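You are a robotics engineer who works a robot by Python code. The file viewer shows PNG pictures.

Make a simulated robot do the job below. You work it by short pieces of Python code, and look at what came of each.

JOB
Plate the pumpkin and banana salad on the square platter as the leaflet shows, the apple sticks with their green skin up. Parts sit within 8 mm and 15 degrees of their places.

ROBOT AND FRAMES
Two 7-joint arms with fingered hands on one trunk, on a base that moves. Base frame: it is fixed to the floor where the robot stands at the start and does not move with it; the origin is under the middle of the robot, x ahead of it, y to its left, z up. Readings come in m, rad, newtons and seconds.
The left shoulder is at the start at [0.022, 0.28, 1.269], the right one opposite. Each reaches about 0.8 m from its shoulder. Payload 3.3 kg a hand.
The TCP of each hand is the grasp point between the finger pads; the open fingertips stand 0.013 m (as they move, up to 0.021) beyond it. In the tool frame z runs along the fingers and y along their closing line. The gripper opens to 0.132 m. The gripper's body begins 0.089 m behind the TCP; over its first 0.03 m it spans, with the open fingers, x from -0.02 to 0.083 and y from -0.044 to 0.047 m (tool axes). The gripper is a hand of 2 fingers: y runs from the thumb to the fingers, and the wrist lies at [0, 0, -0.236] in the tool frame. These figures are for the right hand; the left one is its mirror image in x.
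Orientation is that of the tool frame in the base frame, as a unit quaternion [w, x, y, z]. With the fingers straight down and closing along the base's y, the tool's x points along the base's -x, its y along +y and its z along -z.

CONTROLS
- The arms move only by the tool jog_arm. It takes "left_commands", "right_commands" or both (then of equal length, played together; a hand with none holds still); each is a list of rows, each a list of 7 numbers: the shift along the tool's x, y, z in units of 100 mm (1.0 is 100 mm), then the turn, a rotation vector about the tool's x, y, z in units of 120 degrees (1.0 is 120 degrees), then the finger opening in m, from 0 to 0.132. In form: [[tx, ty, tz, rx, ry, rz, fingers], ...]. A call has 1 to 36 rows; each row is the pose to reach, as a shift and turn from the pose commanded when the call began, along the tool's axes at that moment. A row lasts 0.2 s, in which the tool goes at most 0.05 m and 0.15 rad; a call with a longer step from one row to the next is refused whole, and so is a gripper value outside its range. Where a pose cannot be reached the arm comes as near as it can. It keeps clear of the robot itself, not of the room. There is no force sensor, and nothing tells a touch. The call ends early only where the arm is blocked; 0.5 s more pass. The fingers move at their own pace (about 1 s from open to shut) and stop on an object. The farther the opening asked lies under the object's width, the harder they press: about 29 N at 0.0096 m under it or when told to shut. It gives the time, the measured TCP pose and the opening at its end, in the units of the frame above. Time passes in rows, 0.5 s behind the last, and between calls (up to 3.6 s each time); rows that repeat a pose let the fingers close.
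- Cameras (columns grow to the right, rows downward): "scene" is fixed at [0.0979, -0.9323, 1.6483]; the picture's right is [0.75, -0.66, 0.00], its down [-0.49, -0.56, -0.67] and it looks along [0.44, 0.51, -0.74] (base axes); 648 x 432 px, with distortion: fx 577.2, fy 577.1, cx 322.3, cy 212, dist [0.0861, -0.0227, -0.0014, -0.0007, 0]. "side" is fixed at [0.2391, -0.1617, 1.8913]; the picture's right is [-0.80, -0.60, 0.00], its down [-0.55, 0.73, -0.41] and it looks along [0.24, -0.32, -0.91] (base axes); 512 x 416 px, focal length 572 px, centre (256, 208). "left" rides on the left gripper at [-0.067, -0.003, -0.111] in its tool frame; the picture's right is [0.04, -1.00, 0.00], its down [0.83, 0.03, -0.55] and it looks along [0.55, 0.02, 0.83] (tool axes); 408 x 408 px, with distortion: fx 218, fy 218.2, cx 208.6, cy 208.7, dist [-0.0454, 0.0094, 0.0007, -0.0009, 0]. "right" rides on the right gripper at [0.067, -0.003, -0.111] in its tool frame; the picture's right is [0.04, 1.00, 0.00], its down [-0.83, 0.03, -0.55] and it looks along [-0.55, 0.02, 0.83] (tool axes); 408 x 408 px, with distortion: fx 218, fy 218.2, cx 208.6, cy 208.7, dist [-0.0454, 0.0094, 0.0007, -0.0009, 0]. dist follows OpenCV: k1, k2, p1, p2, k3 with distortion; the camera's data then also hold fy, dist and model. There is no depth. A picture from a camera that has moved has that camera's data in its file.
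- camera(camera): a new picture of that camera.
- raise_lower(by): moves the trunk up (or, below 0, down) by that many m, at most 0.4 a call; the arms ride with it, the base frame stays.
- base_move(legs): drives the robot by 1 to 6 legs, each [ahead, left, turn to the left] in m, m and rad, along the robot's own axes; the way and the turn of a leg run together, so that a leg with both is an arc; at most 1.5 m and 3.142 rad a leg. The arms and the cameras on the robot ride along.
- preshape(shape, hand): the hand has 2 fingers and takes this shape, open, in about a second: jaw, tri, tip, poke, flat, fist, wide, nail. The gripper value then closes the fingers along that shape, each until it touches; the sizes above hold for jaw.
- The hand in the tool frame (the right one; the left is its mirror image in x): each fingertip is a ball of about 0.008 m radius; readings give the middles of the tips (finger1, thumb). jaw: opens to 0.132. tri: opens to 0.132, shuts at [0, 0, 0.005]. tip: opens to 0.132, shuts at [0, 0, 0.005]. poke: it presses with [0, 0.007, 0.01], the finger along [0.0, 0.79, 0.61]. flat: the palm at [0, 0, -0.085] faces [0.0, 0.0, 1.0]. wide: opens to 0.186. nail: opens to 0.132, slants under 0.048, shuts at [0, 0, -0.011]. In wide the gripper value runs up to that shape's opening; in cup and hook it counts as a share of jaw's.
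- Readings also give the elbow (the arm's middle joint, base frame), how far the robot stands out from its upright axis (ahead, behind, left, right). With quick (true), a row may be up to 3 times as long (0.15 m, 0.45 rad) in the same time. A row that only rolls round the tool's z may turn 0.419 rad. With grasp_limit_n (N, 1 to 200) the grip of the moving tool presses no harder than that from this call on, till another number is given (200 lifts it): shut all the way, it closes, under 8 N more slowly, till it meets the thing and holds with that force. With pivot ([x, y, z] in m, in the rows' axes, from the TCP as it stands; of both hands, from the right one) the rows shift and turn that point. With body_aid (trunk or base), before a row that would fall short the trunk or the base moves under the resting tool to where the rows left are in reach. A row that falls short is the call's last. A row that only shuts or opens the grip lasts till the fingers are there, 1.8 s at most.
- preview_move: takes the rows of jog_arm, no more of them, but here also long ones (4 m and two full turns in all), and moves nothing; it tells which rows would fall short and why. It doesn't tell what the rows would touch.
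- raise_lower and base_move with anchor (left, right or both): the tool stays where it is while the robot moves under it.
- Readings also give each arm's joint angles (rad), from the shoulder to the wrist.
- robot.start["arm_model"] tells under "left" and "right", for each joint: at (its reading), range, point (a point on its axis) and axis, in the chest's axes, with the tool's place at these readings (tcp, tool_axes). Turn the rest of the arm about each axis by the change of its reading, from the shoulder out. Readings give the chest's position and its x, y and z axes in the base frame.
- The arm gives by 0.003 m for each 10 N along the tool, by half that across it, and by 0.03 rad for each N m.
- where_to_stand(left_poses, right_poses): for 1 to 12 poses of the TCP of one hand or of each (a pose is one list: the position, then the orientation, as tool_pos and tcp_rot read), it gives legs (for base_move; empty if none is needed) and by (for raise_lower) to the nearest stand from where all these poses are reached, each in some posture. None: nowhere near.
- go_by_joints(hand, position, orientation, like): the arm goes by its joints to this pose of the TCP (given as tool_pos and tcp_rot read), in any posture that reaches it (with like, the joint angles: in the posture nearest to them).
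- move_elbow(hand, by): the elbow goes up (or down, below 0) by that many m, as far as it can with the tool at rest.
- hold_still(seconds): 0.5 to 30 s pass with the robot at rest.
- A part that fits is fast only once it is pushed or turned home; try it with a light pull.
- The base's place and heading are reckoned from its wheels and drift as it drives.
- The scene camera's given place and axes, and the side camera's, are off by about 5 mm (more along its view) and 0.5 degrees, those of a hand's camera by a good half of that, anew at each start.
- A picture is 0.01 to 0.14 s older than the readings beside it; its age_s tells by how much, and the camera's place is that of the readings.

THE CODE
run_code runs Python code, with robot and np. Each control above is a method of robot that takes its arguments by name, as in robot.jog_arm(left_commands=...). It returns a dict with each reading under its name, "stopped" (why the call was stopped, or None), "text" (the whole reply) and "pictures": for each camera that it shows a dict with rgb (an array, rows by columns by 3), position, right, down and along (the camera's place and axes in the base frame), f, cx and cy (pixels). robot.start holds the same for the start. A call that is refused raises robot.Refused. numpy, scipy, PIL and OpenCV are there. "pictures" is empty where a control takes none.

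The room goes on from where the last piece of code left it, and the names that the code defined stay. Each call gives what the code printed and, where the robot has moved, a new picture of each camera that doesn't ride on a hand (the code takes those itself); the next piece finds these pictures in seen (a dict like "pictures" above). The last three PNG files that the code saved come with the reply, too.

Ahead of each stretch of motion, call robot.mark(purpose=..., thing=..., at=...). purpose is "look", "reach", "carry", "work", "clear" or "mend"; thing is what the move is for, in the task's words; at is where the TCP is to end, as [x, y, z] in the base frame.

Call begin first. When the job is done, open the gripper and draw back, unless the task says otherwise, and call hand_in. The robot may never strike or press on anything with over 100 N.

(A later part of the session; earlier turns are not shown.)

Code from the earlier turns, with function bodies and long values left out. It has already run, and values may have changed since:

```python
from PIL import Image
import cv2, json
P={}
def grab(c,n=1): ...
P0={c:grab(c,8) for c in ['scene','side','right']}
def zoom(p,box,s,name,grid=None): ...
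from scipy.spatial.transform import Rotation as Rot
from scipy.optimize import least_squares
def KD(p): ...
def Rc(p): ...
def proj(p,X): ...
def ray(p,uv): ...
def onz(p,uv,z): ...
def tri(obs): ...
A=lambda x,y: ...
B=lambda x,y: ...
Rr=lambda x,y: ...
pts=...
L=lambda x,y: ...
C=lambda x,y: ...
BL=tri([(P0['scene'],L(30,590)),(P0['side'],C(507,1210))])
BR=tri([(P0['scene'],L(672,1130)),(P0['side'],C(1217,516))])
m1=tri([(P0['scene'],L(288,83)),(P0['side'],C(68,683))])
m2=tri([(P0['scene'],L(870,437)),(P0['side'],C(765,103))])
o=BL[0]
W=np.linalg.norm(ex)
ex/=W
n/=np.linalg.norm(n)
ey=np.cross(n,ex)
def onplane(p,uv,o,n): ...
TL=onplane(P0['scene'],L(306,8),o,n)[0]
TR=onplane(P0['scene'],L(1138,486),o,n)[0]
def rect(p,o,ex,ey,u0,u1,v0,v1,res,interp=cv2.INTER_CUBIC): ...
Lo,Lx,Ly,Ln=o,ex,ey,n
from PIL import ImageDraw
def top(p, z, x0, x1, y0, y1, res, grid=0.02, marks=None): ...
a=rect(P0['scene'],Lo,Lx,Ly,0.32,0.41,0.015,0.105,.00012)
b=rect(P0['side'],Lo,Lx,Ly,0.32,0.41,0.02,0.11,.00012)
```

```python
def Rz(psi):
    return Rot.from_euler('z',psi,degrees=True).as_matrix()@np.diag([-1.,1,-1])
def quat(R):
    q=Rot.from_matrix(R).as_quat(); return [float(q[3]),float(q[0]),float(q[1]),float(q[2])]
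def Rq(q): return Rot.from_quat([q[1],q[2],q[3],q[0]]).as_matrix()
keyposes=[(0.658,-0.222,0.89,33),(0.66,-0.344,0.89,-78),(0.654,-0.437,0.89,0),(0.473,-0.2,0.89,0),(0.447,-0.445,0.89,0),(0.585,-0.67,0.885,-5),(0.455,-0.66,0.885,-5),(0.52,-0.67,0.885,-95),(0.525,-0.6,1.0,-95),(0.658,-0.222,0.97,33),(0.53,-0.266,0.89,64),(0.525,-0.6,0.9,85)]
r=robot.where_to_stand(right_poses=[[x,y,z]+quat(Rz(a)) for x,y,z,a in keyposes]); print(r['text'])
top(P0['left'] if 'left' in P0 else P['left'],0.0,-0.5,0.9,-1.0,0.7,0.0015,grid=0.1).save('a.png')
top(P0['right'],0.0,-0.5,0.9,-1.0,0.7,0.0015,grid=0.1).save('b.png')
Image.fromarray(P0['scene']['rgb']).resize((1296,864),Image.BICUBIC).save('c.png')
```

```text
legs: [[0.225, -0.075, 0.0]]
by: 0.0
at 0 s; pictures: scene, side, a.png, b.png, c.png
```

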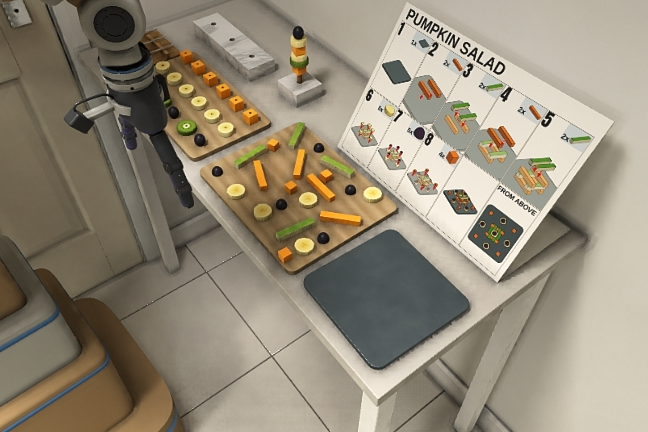

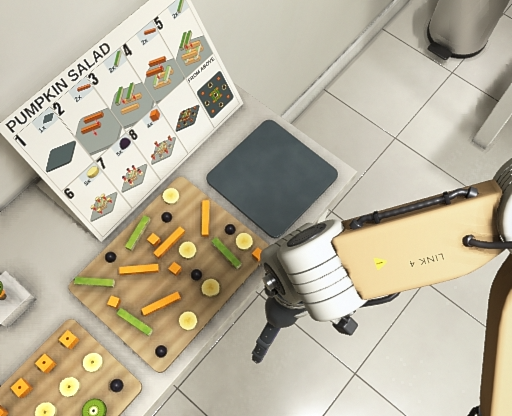

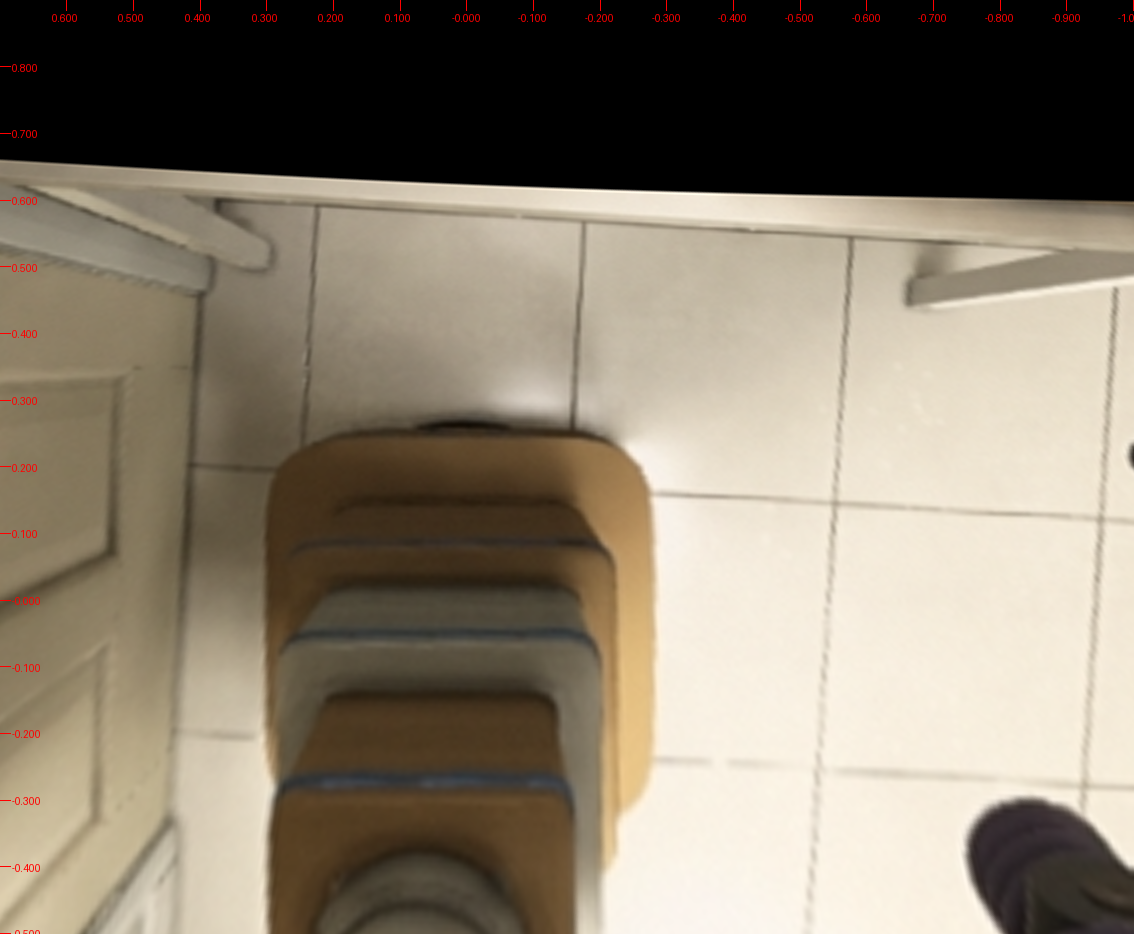

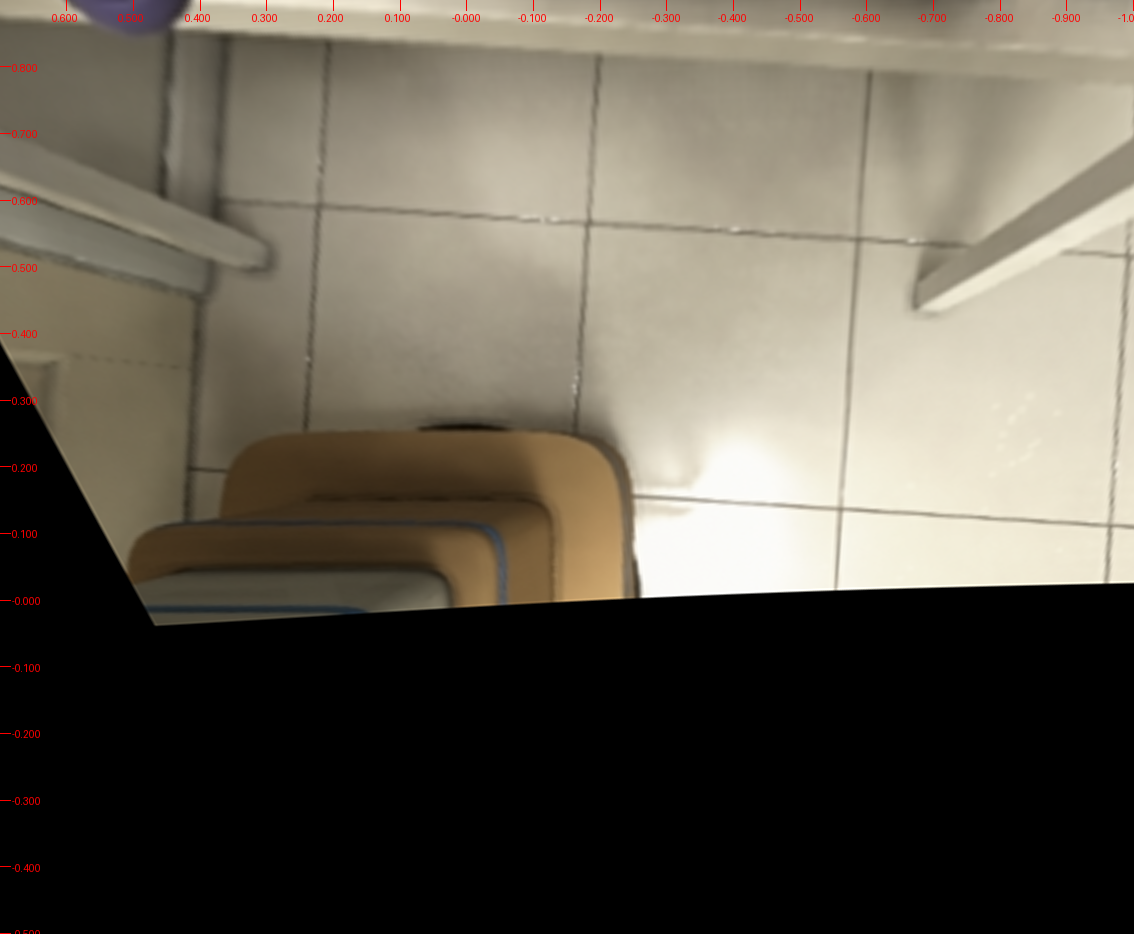

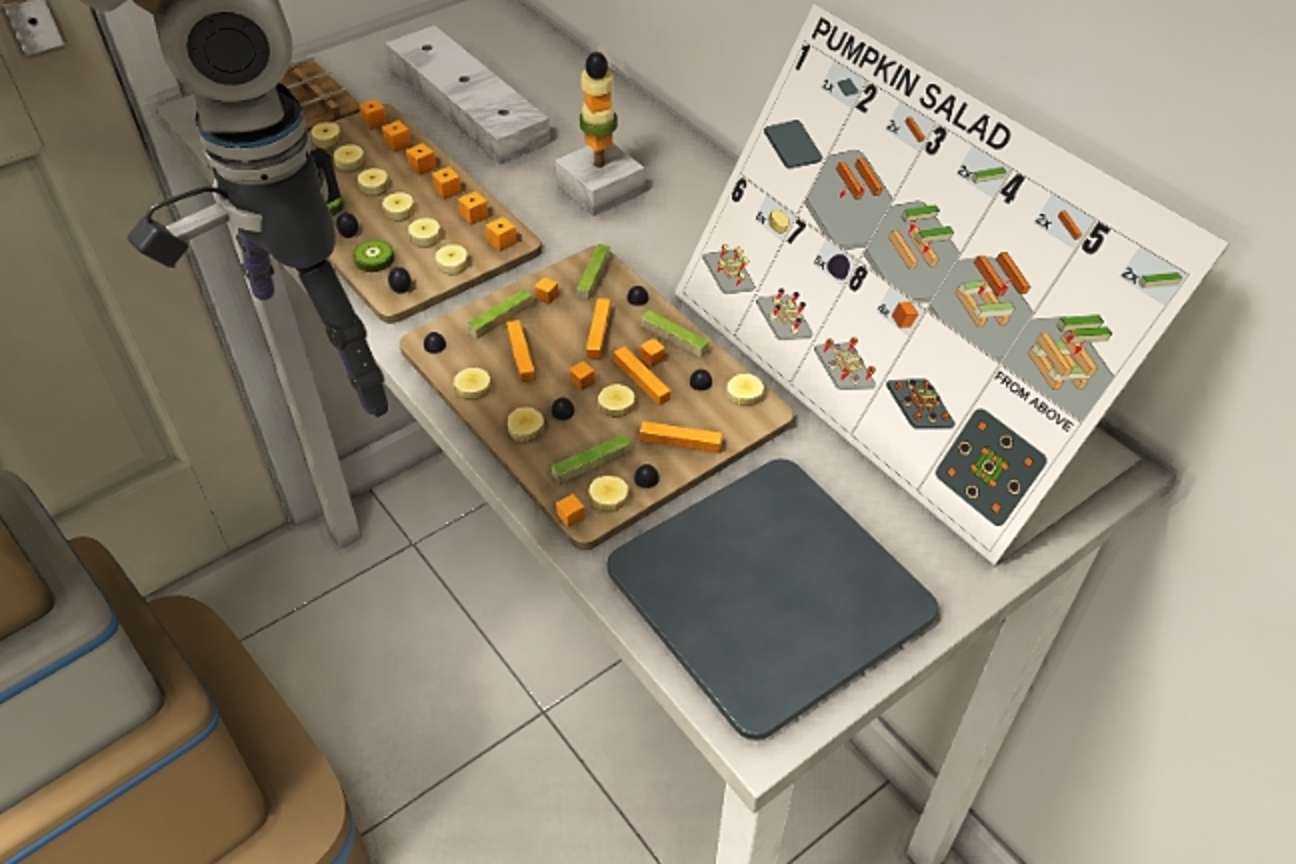

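```python
AM=robot.start['arm_model']['right']
q0=np.array(AM['at']);pt=np.array(AM['point']);ax=np.array(AM['axis']);rng=np.array(AM['range'])
ax=ax/np.linalg.norm(ax,axis=1)[:,None]
def fk(q):
    R=np.eye(3);t=np.zeros(3);el=None
    for i in range(7):
        if i==3: el=R@pt[3]+t
        Ri=Rot.from_rotvec(ax[i]*(q[i]-q0[i])).as_matrix()
        t=t+R@(pt[i]-Ri@pt[i]);R=R@Ri
    return R@np.array(AM['tcp'])+t, R@np.array(AM['tool_axes']).T, el
chest0=np.array(robot.start['chest position']);CA=np.array(robot.start['chest axes']).T
def ik(X,R,base,qs,dz=0):
    Xc=CA.T@(np.array(X)-chest0-np.array([base[0],base[1],dz]));Rc_=CA.T@R
    mid=rng.mean(1);half=(rng[:,1]-rng[:,0])/2
    def f(q):
        p,Rr_,_=fk(q)
        return np.r_[(p-Xc)*100,Rot.from_matrix(Rr_@Rc_.T).as_rotvec()*30,0.05*((q-mid)/half)**3]
    s=least_squares(f,np.clip(qs,rng[:,0]+1e-3,rng[:,1]-1e-3),bounds=(rng[:,0],rng[:,1]))
    return s.x,np.linalg.norm(s.fun[:3])/100
for base in [(0.22,-0.10),(0.22,-0.15)]:
    print(base)
    for x,y,z,a in keyposes:
        qs=q0.copy();qs[6]=q0[6]-np.radians(a)
        q,e=ik([x,y,z],Rz(a),base,qs)
        print((x,y,z,a),q.round(2),round(e,4),'margin',np.minimum(q-rng[:,0],rng[:,1]-q).min().round(2),(CA@fk(q)[2]+chest0+[*base,0]).round(2))
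```

```text
(0.22, -0.1)
(0.658, -0.222, 0.89, 33) [-1.15  2.57  0.83  1.96 -0.73  0.08  0.75] 0.114 margin 0.0 [ 0.48 -0.52  1.35]
(0.66, -0.344, 0.89, -78) [-1.15  2.57  0.69  1.81 -0.73  0.15  2.53] 0.059 margin 0.0 [ 0.48 -0.52  1.35]
(0.654, -0.437, 0.89, 0) [-1.15  2.57  0.52  1.66 -0.67  0.25  1.04] 0.0261 margin 0.0 [ 0.48 -0.53  1.35]
(0.473, -0.2, 0.89, 0) [-1.15  2.57  0.86  2.39 -0.76 -0.1   1.64] 0.0998 margin 0.0 [ 0.48 -0.52  1.35]
(0.447, -0.445, 0.89, 0) [-1.08  2.33  0.4   2.39 -0.75 -0.29  1.25] 0.0 margin 0.07 [ 0.44 -0.58  1.34]
(0.585, -0.67, 0.885, -5) [-1.15  2.27  0.16  1.31 -0.53  0.49  0.61] 0.0 margin 0.01 [ 0.43 -0.6   1.32]
(0.455, -0.66, 0.885, -5) [-0.47  1.84 -0.19  1.81 -0.85  0.08  0.4 ] 0.0 margin 0.61 [ 0.3  -0.66  1.32]
(0.52, -0.67, 0.885, -95) [-0.92  2.05  0.11  1.57 -0.69  0.28  2.05] 0.0 margin 0.23 [ 0.37 -0.64  1.33]
(0.525, -0.6, 1.0, -95) [-0.47  2.14  0.1   1.9  -0.99  0.33  2.26] 0.0 margin 0.42 [ 0.34 -0.62  1.4 ]
(0.658, -0.222, 0.97, 33) [-1.15  2.57  1.07  1.92 -0.96  0.18  0.77] 0.0838 margin 0.0 [ 0.48 -0.52  1.36]
(0.53, -0.266, 0.89, 64) [-1.15  2.57  0.79  2.23 -0.78 -0.05  0.38] 0.0655 margin 0.0 [ 0.48 -0.52  1.35]
(0.525, -0.6, 0.9, 85) [-0.87  2.13  0.16  1.82 -0.73  0.16 -0.86] 0.0 margin 0.28 [ 0.38 -0.63  1.35]
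(0.22, -0.15)
(0.658, -0.222, 0.89, 33) [-1.15  2.57  0.88  2.   -0.71  0.07  0.79] 0.1408 margin 0.0 [ 0.48 -0.57  1.35]
(0.66, -0.344, 0.89, -78) [-1.15  2.57  0.76  1.88 -0.74  0.12  2.6 ] 0.0799 margin 0.0 [ 0.48 -0.57  1.35]
(0.654, -0.437, 0.89, 0) [-1.15  2.57  0.62  1.76 -0.72  0.19  1.12] 0.0411 margin 0.0 [ 0.48 -0.58  1.35]
(0.473, -0.2, 0.89, 0) [-1.15  2.57  0.91  2.39 -0.74 -0.08  1.66] 0.1294 margin 0.0 [ 0.48 -0.57  1.35]
(0.447, -0.445, 0.89, 0) [-1.15  2.57  0.48  2.43 -0.71 -0.32  1.5 ] 0.0008 margin 0.0 [ 0.48 -0.58  1.35]
(0.585, -0.67, 0.885, -5) [-1.11  2.28  0.24  1.48 -0.61  0.36  0.7 ] 0.0 margin 0.04 [ 0.43 -0.65  1.33]
(0.455, -0.66, 0.885, -5) [-0.59  1.88 -0.08  1.99 -0.84 -0.02  0.58] 0.0 margin 0.53 [ 0.31 -0.71  1.33]
(0.52, -0.67, 0.885, -95) [-0.92  2.08  0.17  1.74 -0.72  0.17  2.2 ] 0.0 margin 0.23 [ 0.38 -0.68  1.33]
(0.525, -0.6, 1.0, -95) [-0.54  2.17  0.25  2.04 -1.    0.28  2.46] 0.0 margin 0.39 [ 0.35 -0.67  1.4 ]
(0.658, -0.222, 0.97, 33) [-1.15  2.57  1.09  1.97 -0.92  0.16  0.83] 0.11 margin 0.0 [ 0.48 -0.57  1.36]
(0.53, -0.266, 0.89, 64) [-1.15  2.57  0.85  2.25 -0.77 -0.04  0.42] 0.0927 margin 0.0 [ 0.48 -0.57  1.35]
(0.525, -0.6, 0.9, 85) [-0.93  2.19  0.26  1.95 -0.74  0.08 -0.69] 0.0 margin 0.23 [ 0.4  -0.66  1.35]
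at 0 s; pictures: none, as the robot has not moved
```

```python
rs=np.random.RandomState(0)
def sols(X,a,base,dz=0,n=25):
    out=[]
    for i in range(n):
        q,e=ik(X,Rz(a),base,rs.uniform(rng[:,0],rng[:,1]),dz)
        p,R_,_=fk(q); er=np.linalg.norm(Rot.from_matrix(CA@R_@Rz(a).T).as_rotvec())
        if e<5e-4 and er<0.005 and not any(np.abs(q-o_).max()<0.15 for o_ in out): out.append(q)
    return out
base=(0.22,-0.12)
for x,y,z,a in [(0.573,-0.443,0.95,-53),(0.658,-0.222,0.89,33),(0.447,-0.445,0.89,0),(0.455,-0.66,0.885,-5),(0.473,-0.2,0.89,0)]:
    print(x,y,z,a)
    for q in sols([x,y,z],a,base):
        print('  ',q.round(2),'margin',np.minimum(q-rng[:,0],rng[:,1]-q).min().round(2),(CA@fk(q)[2]+chest0+[*base,0]).round(2))
```

```text
0.573 -0.443 0.95 -53
   [ 2.15 -0.32  2.54  2.01  0.69  0.21  2.56] margin 0.03 [ 0.49 -0.32  1.4 ]
   [ 1.92  0.79 -2.13  1.96 -1.19  0.1   2.05] margin 0.28 [ 0.46 -0.59  1.33]
   [-1.03  2.47  0.68  1.99 -0.92  0.17  2.11] margin 0.1 [ 0.46 -0.57  1.37]
0.658 -0.222 0.89 33
   [ 1.63 -0.03 -2.07  1.13 -1.13  0.26  0.63] margin 0.34 [ 0.53 -0.37  1.27]
   [ 0.62 -0.2  -0.44  1.33  0.26 -1.97 -1.91] margin 0.04 [ 0.42 -0.33  1.05]
0.447 -0.445 0.89 0
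   [ 1.95 -0.3   2.55  2.41  0.69 -0.31  1.36] margin 0.02 [ 0.51 -0.33  1.35]
   [-1.14  2.4   0.47  2.41 -0.77 -0.31  1.35] margin 0.02 [ 0.45 -0.59  1.34]
   [ 1.68  0.98 -2.13  2.41 -1.2  -0.31  1.35] margin 0.1 [ 0.42 -0.63  1.27]
0.455 -0.66 0.885 -5
   [1.76 0.28 2.1  1.87 0.97 0.01 1.12] margin 0.47 [ 0.51 -0.5   1.3 ]
   [ 0.68  1.56 -1.    1.83 -1.25 -0.09  0.34] margin 0.22 [ 0.27 -0.69  1.26]
   [-0.5   1.85 -0.15  1.88 -0.85  0.04  0.47] margin 0.61 [ 0.3  -0.68  1.32]
0.473 -0.2 0.89 0
   [ 1.69 -0.03 -2.03  2.01 -1.1  -0.09  1.99] margin 0.37 [ 0.53 -0.37  1.29]
at 0 s; pictures: none, as the robot has not moved
```

```python
kp=[(0.658,-0.222,0.89,33),(0.658,-0.222,0.96,33),(0.66,-0.344,0.89,-78),(0.654,-0.437,0.89,0),(0.473,-0.2,0.89,0),(0.473,-0.2,0.96,0),(0.447,-0.445,0.89,0),(0.447,-0.445,0.96,0),(0.585,-0.67,0.885,-5),(0.455,-0.66,0.885,-5),(0.455,-0.66,0.97,-5),(0.52,-0.67,0.885,-95),(0.525,-0.6,1.0,-95),(0.53,-0.266,0.89,64),(0.525,-0.6,0.9,85),(0.573,-0.443,0.98,-53)]
qn=np.array([1.8,0.5,-2.1,1.9,-1.15,0.1,1.3])
for base in [(0.18,-0.12),(0.18,-0.2),(0.21,-0.1),(0.21,-0.16)]:
  for dz in [0,0.08]:
    ms=[]
    for x,y,z,a in kp:
        qs=qn.copy();qs[6]-=np.radians(a)
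        q,e=ik([x,y,z],Rz(a),base,qs,dz); m=np.minimum(q-rng[:,0],rng[:,1]-q)
        ms.append(f'{m.min():.2f}/{m.argmin()+1}' if e<1e-3 else 'X')
    print(base,dz,' '.join(ms))
```

```text
(0.18, -0.12) 0 0.22/2 0.26/2 0.28/5 0.32/5 0.37/5 0.40/5 0.26/4 0.13/4 0.28/5 0.20/5 0.00/5 0.24/5 0.09/5 0.38/5 0.24/5 0.27/5
(0.18, -0.12) 0.08 0.00/3 0.20/2 0.30/5 0.35/5 0.34/5 0.37/5 0.35/5 0.29/5 0.41/5 0.43/5 0.18/5 0.39/5 0.20/5 0.37/5 0.37/5 0.31/5
(0.18, -0.2) 0 X X 0.26/5 0.33/5 0.16/2 0.17/2 0.25/4 0.12/4 0.29/5 0.21/5 0.00/5 0.25/5 0.16/5 0.36/2 0.27/5 0.32/5
(0.18, -0.2) 0.08 X X 0.23/2 0.34/5 0.16/2 0.16/2 0.36/5 0.28/4 0.38/5 0.40/5 0.20/5 0.37/5 0.23/5 0.33/5 0.36/5 0.33/5
(0.21, -0.1) 0 0.34/5 0.35/5 0.30/5 0.32/5 0.37/5 0.37/4 0.16/4 0.02/4 0.27/5 0.21/5 X 0.23/5 0.01/5 0.38/5 0.20/5 0.25/5
(0.21, -0.1) 0.08 0.32/5 0.33/5 0.32/5 0.37/5 0.34/5 0.37/5 0.35/5 0.19/4 0.39/5 0.47/5 0.19/5 0.41/5 0.15/5 0.37/5 0.37/5 0.30/5
(0.21, -0.16) 0 0.18/2 0.21/2 0.29/5 0.34/5 0.26/2 0.28/2 0.12/4 X 0.27/5 0.19/5 X 0.22/5 0.08/5 0.38/5 0.23/5 0.29/5
(0.21, -0.16) 0.08 0.05/2 0.17/2 0.29/5 0.36/5 0.27/2 0.26/2 0.34/5 0.15/4 0.39/5 0.44/5 0.17/5 0.39/5 0.18/5 0.36/5 0.36/5 0.32/5
at 0 s; pictures: none, as the robot has not moved
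```

```python
LOG=[]
def st(r):
    global S
    S=r; LOG.append({k:v for k,v in r.items() if k not in('pictures',)})
    print('t',r['t'],'stopped',r['stopped'],'pos',r['right_tool_pos'],'yaw %.1f'%yaw_of(Rq(r['right_tcp_rot'])),'tilt %.2f'%np.degrees(np.arccos(min(1,-Rq(r['right_tcp_rot'])[2,2]))),'gap',r['right_finger_gap'],'tips',r['right_fingertips'],'q',r['right_joint angles'])
def yaw_of(R): return np.degrees(np.arctan2(-R[1,0],-R[0,0]))
def hand(n=3):
    r=robot.camera(camera='right')
    p=grab('right',n)
    src=r if 'right_tool_pos' in r else S
    p['tcp']=np.array(src['right_tool_pos']);p['R']=Rq(src['right_tcp_rot']);p['tips']=np.array(src['right_fingertips']);p['gap']=src['right_finger_gap']
    return p
S=robot.start
print(robot.camera(camera='right').keys())
H=[hand(6)]
robot.mark(purpose='reach',thing='pumpkin stick',at=[0.52,-0.435,1.15])
r=robot.raise_lower(by=0.07); st(r)
r=robot.base_move(legs=[[0.205,-0.09,0.0]]); st(r); print(r['text'])
H.append(hand(6))
Image.fromarray(H[-1]['rgb']).resize((1020,1020),Image.BICUBIC).save('a.png')
```

```text
dict_keys(['stopped', 'text', 'taken', 'pictures'])
t 1.4 stopped None pos [0.316, -0.3448, 1.1454] yaw 0.0 tilt 0.16 gap 0.132 tips [[-0.0001, 0.0737, 0.0054], [-0.0004, -0.0742, 0.0054]] q [-0.447, 2.501, 0.428, 2.196, -0.873, 0.506, 1.234]
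t 4.2 stopped None pos [0.524, -0.4312, 1.1468] yaw 0.0 tilt 0.16 gap 0.132 tips [[-0.0001, 0.0737, 0.0054], [-0.0004, -0.0742, 0.0054]] q [-0.445, 2.501, 0.429, 2.196, -0.874, 0.506, 1.234]
t: 4.2
left_tool_pos: [0.488, -0.1294, 1.3311]
left_tcp_rot: [-0.001, 0.0, 1.0, 0.001]
left_finger_gap: 0.132
left_shape: jaw
left_fingertips: [[-0.0005, 0.0737, 0.0055], [-0.0006, -0.0749, 0.0054]]
left_joint angles: [2.847, -0.311, -2.15, 1.339, -0.442, 1.367, -0.984]
left_elbow: [0.3221, 0.0804, 1.5901]
right_tool_pos: [0.524, -0.4312, 1.1468]
right_tcp_rot: [-0.001, 0.0, 1.0, 0.001]
right_finger_gap: 0.132
right_shape: jaw
right_fingertips: [[-0.0001, 0.0737, 0.0054], [-0.0004, -0.0742, 0.0054]]
right_joint angles: [-0.445, 2.501, 0.429, 2.196, -0.874, 0.506, 1.234]
right_elbow: [0.355, -0.5322, 1.5454]
trunk travel left (down, up): [-0.62, 0.141]
robot x, y, heading: [0.208, -0.0867, 0.003]
stands out: [0.372, 0.295, 0.343, 0.52]
chest position: [0.2123, -0.0894, 1.3379]
chest axes: [[1.0, 0.0003, -0.0061], [-0.0002, 1.0, 0.0019], [0.0061, -0.0019, 1.0]]
at 4 s; pictures: scene, side, a.png
```

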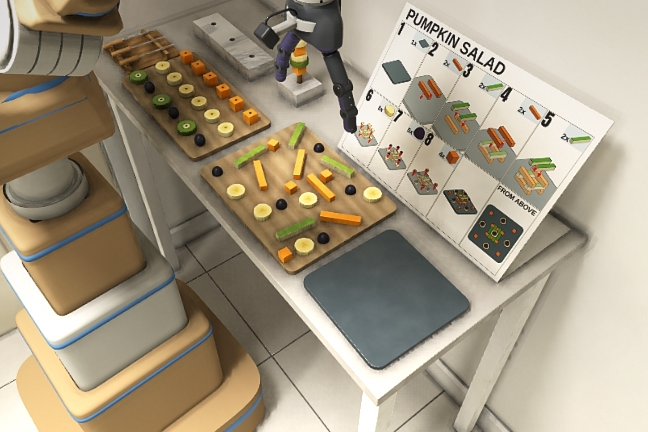

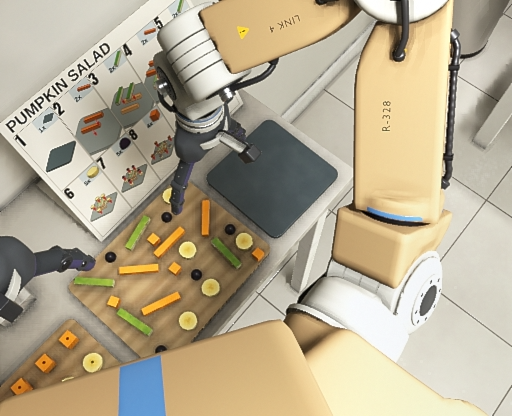

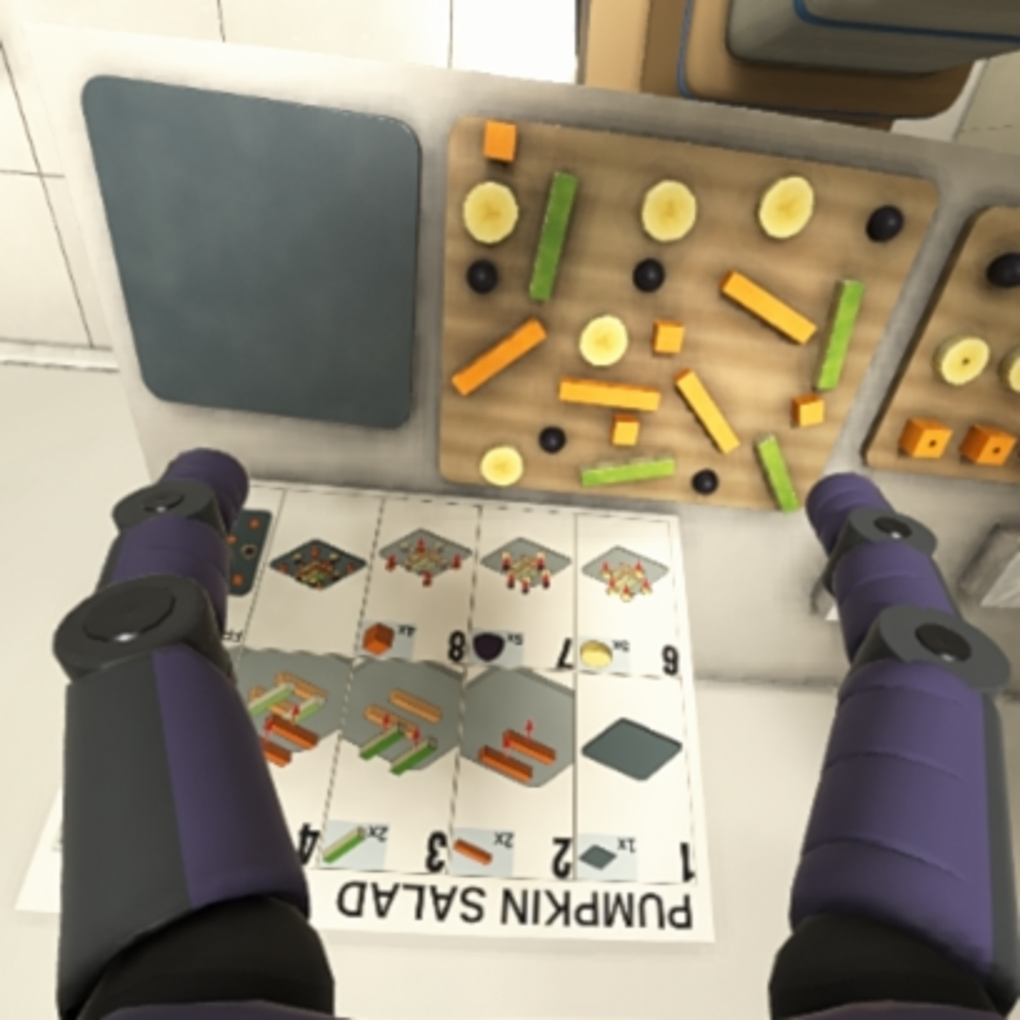

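```python
P1f={c:grab(c,6) for c in ['scene','side']}
chest0=np.array(S['chest position']);CA=np.array(S['chest axes']).T
qa=np.array(S['right_joint angles'])
print(CA@fk(qa)[0]+chest0)
qs=qn.copy();qs[6]+=np.radians(53)
qb,e=ik([0.56,-0.435,1.03],Rz(-53),(0,0),qs);print(qb,e)
for s in np.linspace(0,1,11):
    p,R_,el=fk(qa+(qb-qa)*s); print(round(s,1),CA@p+chest0,(CA@R_)[:,2],CA@el+chest0)
def row(p0,R0,p,R,g):
    return [float(v) for v in np.r_[R0.T@(np.array(p)-p0)/0.1,Rot.from_matrix(R0.T@R).as_rotvec()/np.radians(120),g]]
pc=np.array(S['right_tool_pos']);Rcmd=Rq(S['right_tcp_rot'])
r=robot.preview_move(right_commands=[row(pc,Rcmd,[0.573,-0.443,0.89],Rz(-53),0.03),row(pc,Rcmd,[0.55,-0.6,0.95],Rz(-95),0.03),row(pc,Rcmd,[0.607,-0.288,0.89],Rz(43),0.03),row(pc,Rcmd,[0.658,-0.222,0.89],Rz(33),0.03)]);print(r['text'])
```

```text
[ 0.5212 -0.4286  1.1487]
[ 1.957   0.8613 -2.1546  1.9545 -1.2145  0.1229  1.968 ] 5.231112525196847e-07
0.0 [ 0.5212 -0.4286  1.1487] [ 0.0014 -0.0008 -1.    ] [ 0.3566 -0.5317  1.5443]
0.1 [ 0.5229 -0.4966  1.1635] [ 0.1115  0.0341 -0.9932] [ 0.2988 -0.5735  1.5339]
0.2 [ 0.5105 -0.5391  1.1551] [ 0.1869  0.1018 -0.9771] [ 0.252  -0.6084  1.5025]
0.3 [ 0.4988 -0.551   1.1275] [ 0.2309  0.1996 -0.9523] [ 0.2238 -0.6348  1.4565]
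0.4 [ 0.4958 -0.5337  1.0918] [ 0.2406  0.3127 -0.9189] [ 0.2183 -0.6517  1.4054]
0.5 [ 0.5009 -0.4952  1.0592] [ 0.2113  0.4173 -0.8839] [ 0.2352 -0.6589  1.3591]
0.6 [ 0.5091 -0.4481  1.0354] [ 0.1453  0.4845 -0.8627] [ 0.2701 -0.6565  1.3265]
0.7 [ 0.5162 -0.4075  1.0205] [ 0.0603  0.4871 -0.8713] [ 0.3157 -0.6454  1.3139]
0.8 [ 0.5235 -0.3867  1.0123] [-0.0123  0.4069 -0.9134] [ 0.3628 -0.6268  1.3236]
0.9 [ 0.5365 -0.395   1.0126] [-0.0384  0.24   -0.9701] [ 0.4026 -0.602   1.3543]
1.0 [ 0.56  -0.435  1.03 ] [ 0.  0. -1.] [ 0.4275 -0.5726  1.4016]
right hand would fall short: row 1, 2, 3, 4 (row 1: joint 1, 2 at its end (1 is at the shoulder); short by 0.058 m and 0.209 rad; another posture of the arm reaches the last pose; with body_aid the robot looks for a place from which the rows are in reach)
right fingertips at the last pose, as now bent (base frame): [[0.617, -0.159, 0.886], [0.698, -0.283, 0.886]]
at 4 s; pictures: scene, side
```

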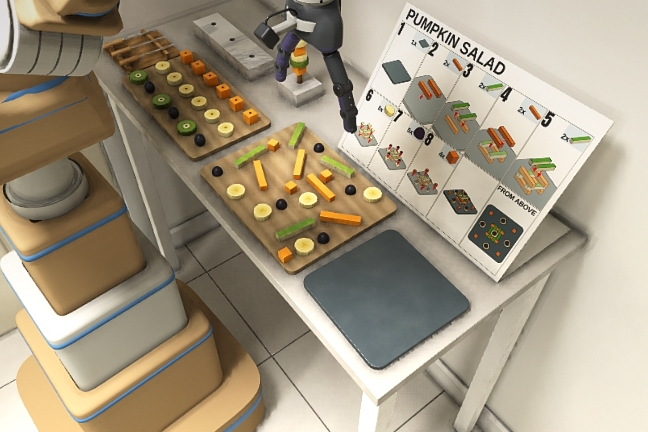

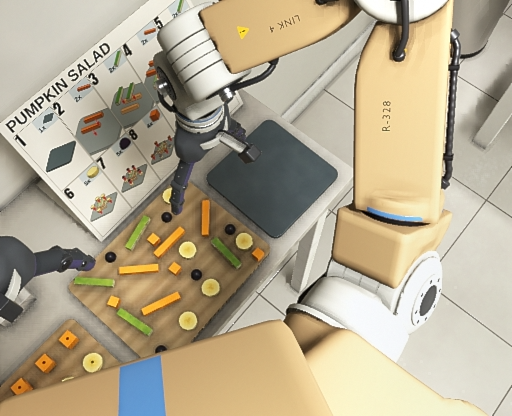

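```python
robot.mark(purpose='reach',thing='pumpkin stick',at=[0.573,-0.443,0.89])
r=robot.go_by_joints(hand='right',position=[0.565,-0.438,1.02],orientation=quat(Rz(-53)),like=[float(v) for v in qb]); st(r); print(r['text'])
H.append(hand(6))
Image.fromarray(H[-1]['rgb']).resize((1020,1020),Image.BICUBIC).save('a.png')
```

```text
t 8.8 stopped None pos [0.5636, -0.4369, 1.021] yaw -53.1 tilt 0.26 gap 0.132 tips [[-0.0001, 0.0737, 0.0054], [-0.0004, -0.0742, 0.0054]] q [1.902, 0.874, -2.1, 1.936, -1.241, 0.101, 1.948]
t: 8.8
left_tool_pos: [0.4881, -0.1295, 1.3311]
left_tcp_rot: [-0.001, 0.0, 1.0, 0.001]
left_finger_gap: 0.132
left_shape: jaw
left_fingertips: [[-0.0005, 0.0737, 0.0055], [-0.0006, -0.0749, 0.0054]]
left_joint angles: [2.85, -0.309, -2.157, 1.337, -0.422, 1.37, -0.972]
left_elbow: [0.3217, 0.0796, 1.5922]
right_tool_pos: [0.5636, -0.4369, 1.021]
right_tcp_rot: [-0.002, 0.447, 0.895, 0.001]
right_finger_gap: 0.132
right_shape: jaw
right_fingertips: [[-0.0001, 0.0737, 0.0054], [-0.0004, -0.0742, 0.0054]]
right_joint angles: [1.902, 0.874, -2.1, 1.936, -1.241, 0.101, 1.948]
right_elbow: [0.4288, -0.5755, 1.3924]
trunk travel left (down, up): [-0.62, 0.141]
robot x, y, heading: [0.2079, -0.0867, 0.003]
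stands out: [0.427, 0.295, 0.343, 0.564]
chest position: [0.2123, -0.09, 1.3361]
chest axes: [[1.0, 0.0003, -0.0065], [-0.0002, 1.0, 0.0021], [0.0065, -0.0021, 1.0]]
at 9 s; pictures: scene, side, a.png
```

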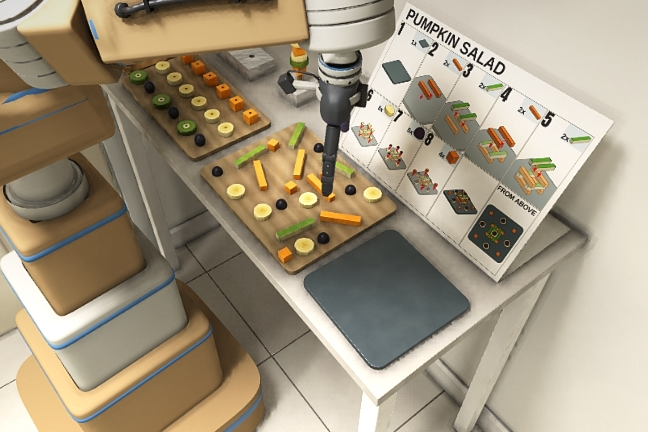

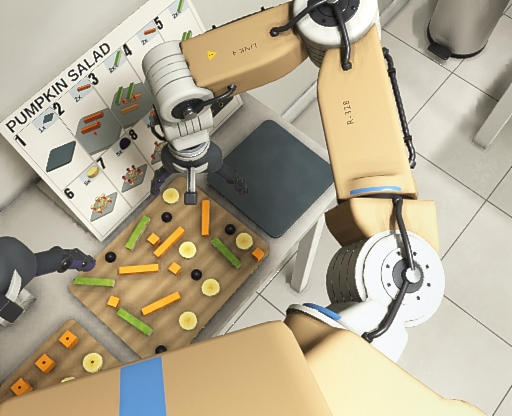

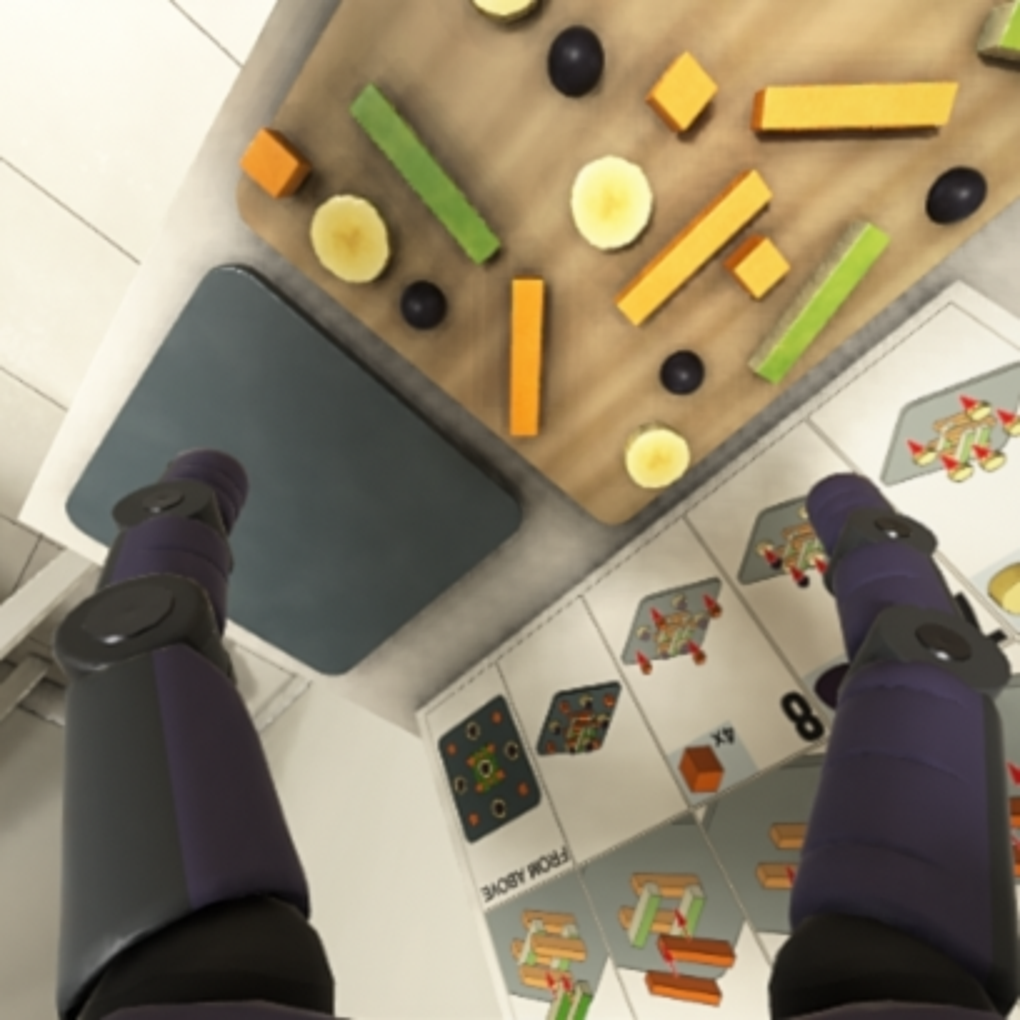

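```python
from scipy.spatial import ConvexHull
from scipy.ndimage import map_coordinates
P2f={c:grab(c,6) for c in ['scene','side']}
# parts: kind, x, y, yaw(deg)
parts={'P1':['stick',0.573,-0.443,-53],'P2':['stick',0.596,-0.364,-93],'P3':['stick',0.606,-0.288,43],'P4':['stick',0.529,-0.265,64],
'A1':['apple',0.655,-0.221,33],'A2':['apple',0.657,-0.342,-78],'A3':['apple',0.546,-0.212,3],'A4':['apple',0.497,-0.412,-9],
'b1':['ban',0.470,-0.270,0],'b2':['ban',0.476,-0.341,0],'b3':['ban',0.556,-0.371,0],'b4':['ban',0.482,-0.449,0],'b5':['ban',0.654,-0.437,0],
'g1':['grape',0.474,-0.201,0],'g2':['grape',0.513,-0.345,0],'g3':['grape',0.520,-0.453,0],'g4':['grape',0.632,-0.399,0],'g5':['grape',0.662,-0.275,0],
'C1':['cube',0.600,-0.215,15],'C2':['cube',0.621,-0.348,0],'C3':['cube',0.552,-0.330,0],'C4':['cube',0.447,-0.444,-3]}
dims={'stick':[0.07,0.012,0.012],'apple':[0.07,0.012,0.012],'ban':[0.032,0.032,0.011],'grape':[0.02,0.02,0.014],'cube':[0.016,0.016,0.016],'plate':[0.2,0.2,0.006]}
def unit(kind):
    if kind in('stick','cube'): return np.array([[a,b,c] for a in(-.5,.5) for b in(-.5,.5) for c in(0,1)])
    if kind=='apple': return np.array([[a,b,1] for a in(-.5,.5) for b in(-.5,.5)])
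    th=np.linspace(0,2*np.pi,48,endpoint=False)
    if kind=='ban': return np.c_[.5*np.cos(th),.5*np.sin(th),np.ones(48)]
    if kind=='grape': return np.vstack([np.c_[.5*np.cos(e)*np.cos(th),.5*np.cos(e)*np.sin(th),np.sin(e)*np.ones(48)] for e in np.linspace(0,1.5,14)])
    if kind=='plate':
        o_=[];rr=0.09
        for k,(a,b) in enumerate([(1,1),(-1,1),(-1,-1),(1,-1)]):
            for t in np.linspace(0,np.pi/2,6)+k*np.pi/2:
                for c in (0,-1): o_.append([a*(.5-rr)+rr*np.cos(t),b*(.5-rr)+rr*np.sin(t),c])
        return np.array(o_)
UN={k:unit(k) for k in dims}
def place(U,d,x,y,z,yaw):
    c,s=np.cos(np.radians(yaw)),np.sin(np.radians(yaw));V=U*d
    return np.c_[x+c*V[:,0]-s*V[:,1],y+s*V[:,0]+c*V[:,1],z+V[:,2]]
def corr(p,d):
    q=dict(p);R=Rc(p)
    q['position']=p['position']+R.T@d[:3]
    R2=Rot.from_rotvec(d[3:]).as_matrix().T@R
    q['right'],q['down'],q['along']=R2; return q
def edges(p,U,X,srch=3.0,step=2.0,mask=None,mincon=25):
    uv=proj(p,X)
    cz=(X-p['position'])@Rc(p).T
    if (cz[:,2]<0.02).any() or (np.hypot(cz[:,0],cz[:,1])/cz[:,2]).max()>1.7: return None
    h=ConvexHull(uv).vertices; a=h;b=np.roll(h,-1)
    ln=np.linalg.norm(uv[b]-uv[a],axis=1);cs=np.r_[0,np.cumsum(ln)]
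    ss=np.arange(step/2,cs[-1],max(step,cs[-1]/120)); k=np.searchsorted(cs,ss)-1;t=(ss-cs[k])/ln[k]
    if len(U)<=8:
        ok=(t*ln[k]>1.2)&((1-t)*ln[k]>1.2);k=k[ok];t=t[ok]
    Us=U[a[k]]*(1-t[:,None])+U[b[k]]*t[:,None];Xs=X[a[k]]*(1-t[:,None])+X[b[k]]*t[:,None]
    m=proj(p,Xs);tn=proj(p,Xs+(X[b[k]]-X[a[k]])*0.01)-m;tn/=np.linalg.norm(tn,axis=1)[:,None]+1e-12
    n=np.c_[tn[:,1],-tn[:,0]]
    off=np.arange(-srch-1.5,srch+1.51,0.25)
    G=m[:,None,:]+n[:,None,:]*off[None,:,None]
    hh,ww=p['img'].shape[:2]
    ok=(G[...,0].min(1)>1)&(G[...,0].max(1)<ww-2)&(G[...,1].min(1)>1)&(G[...,1].max(1)<hh-2)
    if mask is not None:
        ok&=~(map_coordinates(mask.astype(np.float32),[G[...,1],G[...,0]],order=1).max(1)>0.1)
    pr=np.stack([map_coordinates(p['img'][...,c],[G[...,1],G[...,0]],order=1) for c in range(3)],-1)
    return Us,m,n,off,pr,ok
def feat(kind,pr):
    R_,G_,B_=pr[...,0],pr[...,1],pr[...,2];s=R_+G_+B_+30
    if kind in('stick','cube'): return (R_-B_)/s*300
    if kind=='apple': return (G_-R_)/s*600+(G_-B_)/s*200
    if kind=='ban': return G_
    if kind=='grape': return -R_
    if kind=='plate': return -R_
def measure(p,kind,X,srch=3.0,mask=None,mincon=18,U=None):
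    e=edges(p,UN[kind] if U is None else U,X,srch,mask=mask)
    if e is None: return None
    Us,m,n,off,pr,ok=e
    if len(m)==0: return None
    f=feat(kind,pr); g=f[:,:-8]-f[:,8:]; oc=off[4:-4]
    g2=f[:,2:-6]-f[:,6:-2]; gg=g+g2
    i=gg.argmax(1); ok&=(i>0)&(i<len(oc)-1)&(g[np.arange(len(i)),i]>mincon)
    i=np.clip(i,1,len(oc)-2);ar=np.arange(len(i))
    y0,y1,y2=gg[ar,i-1],gg[ar,i],gg[ar,i+1]
    d=oc[i]+0.25*np.clip(0.5*(y0-y2)/(y0-2*y1+y2-1e-9),-1,1)
    if ok.sum()<4: return None
    return Us[ok],(m+n*d[:,None])[ok],n[ok]
def draw(p,items,name=None,s=3,box=None,pts=None):
    hh,ww=p['rgb'].shape[:2]; box=box or (0,0,ww,hh)
    im=Image.fromarray(p['rgb']).crop(box).resize((int((box[2]-box[0])*s),int((box[3]-box[1])*s)),Image.BICUBIC);d=ImageDraw.Draw(im)
    for X in items:
        cz=(X-p['position'])@Rc(p).T
        if (cz[:,2]<0.02).any() or (np.hypot(cz[:,0],cz[:,1])/cz[:,2]).max()>1.7: continue
        uv=proj(p,X);h=list(ConvexHull(uv).vertices);h.append(h[0])
        Xs=np.vstack([np.linspace(X[a],X[b],6) for a,b in zip(h[:-1],h[1:])])
        d.line([tuple(v) for v in (proj(p,Xs)-box[:2]+.5)*s],fill=(255,0,255))
    if pts is not None:
        for v in (pts-box[:2]+.5)*s: d.ellipse([v[0]-1,v[1]-1,v[0]+1,v[1]+1],fill=(0,255,255))
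    if name: im.save(name)
    return im
zb=0.877;plate=[0.525,-0.6,0.873,-5]
def allX(): return [place(UN[k],dims[k],x,y,zb,a) for k,x,y,a in parts.values()]+[place(UN['plate'],dims['plate'],*plate)]
draw(H[1],allX(),'a.png',3,(0,0,408,240));draw(H[2],allX(),'b.png',3,(0,0,408,300));draw(P0['scene'],allX(),'c.png',4,(190,110,480,380))
```

```text
at 9 s; pictures: a.png, b.png, c.png
```

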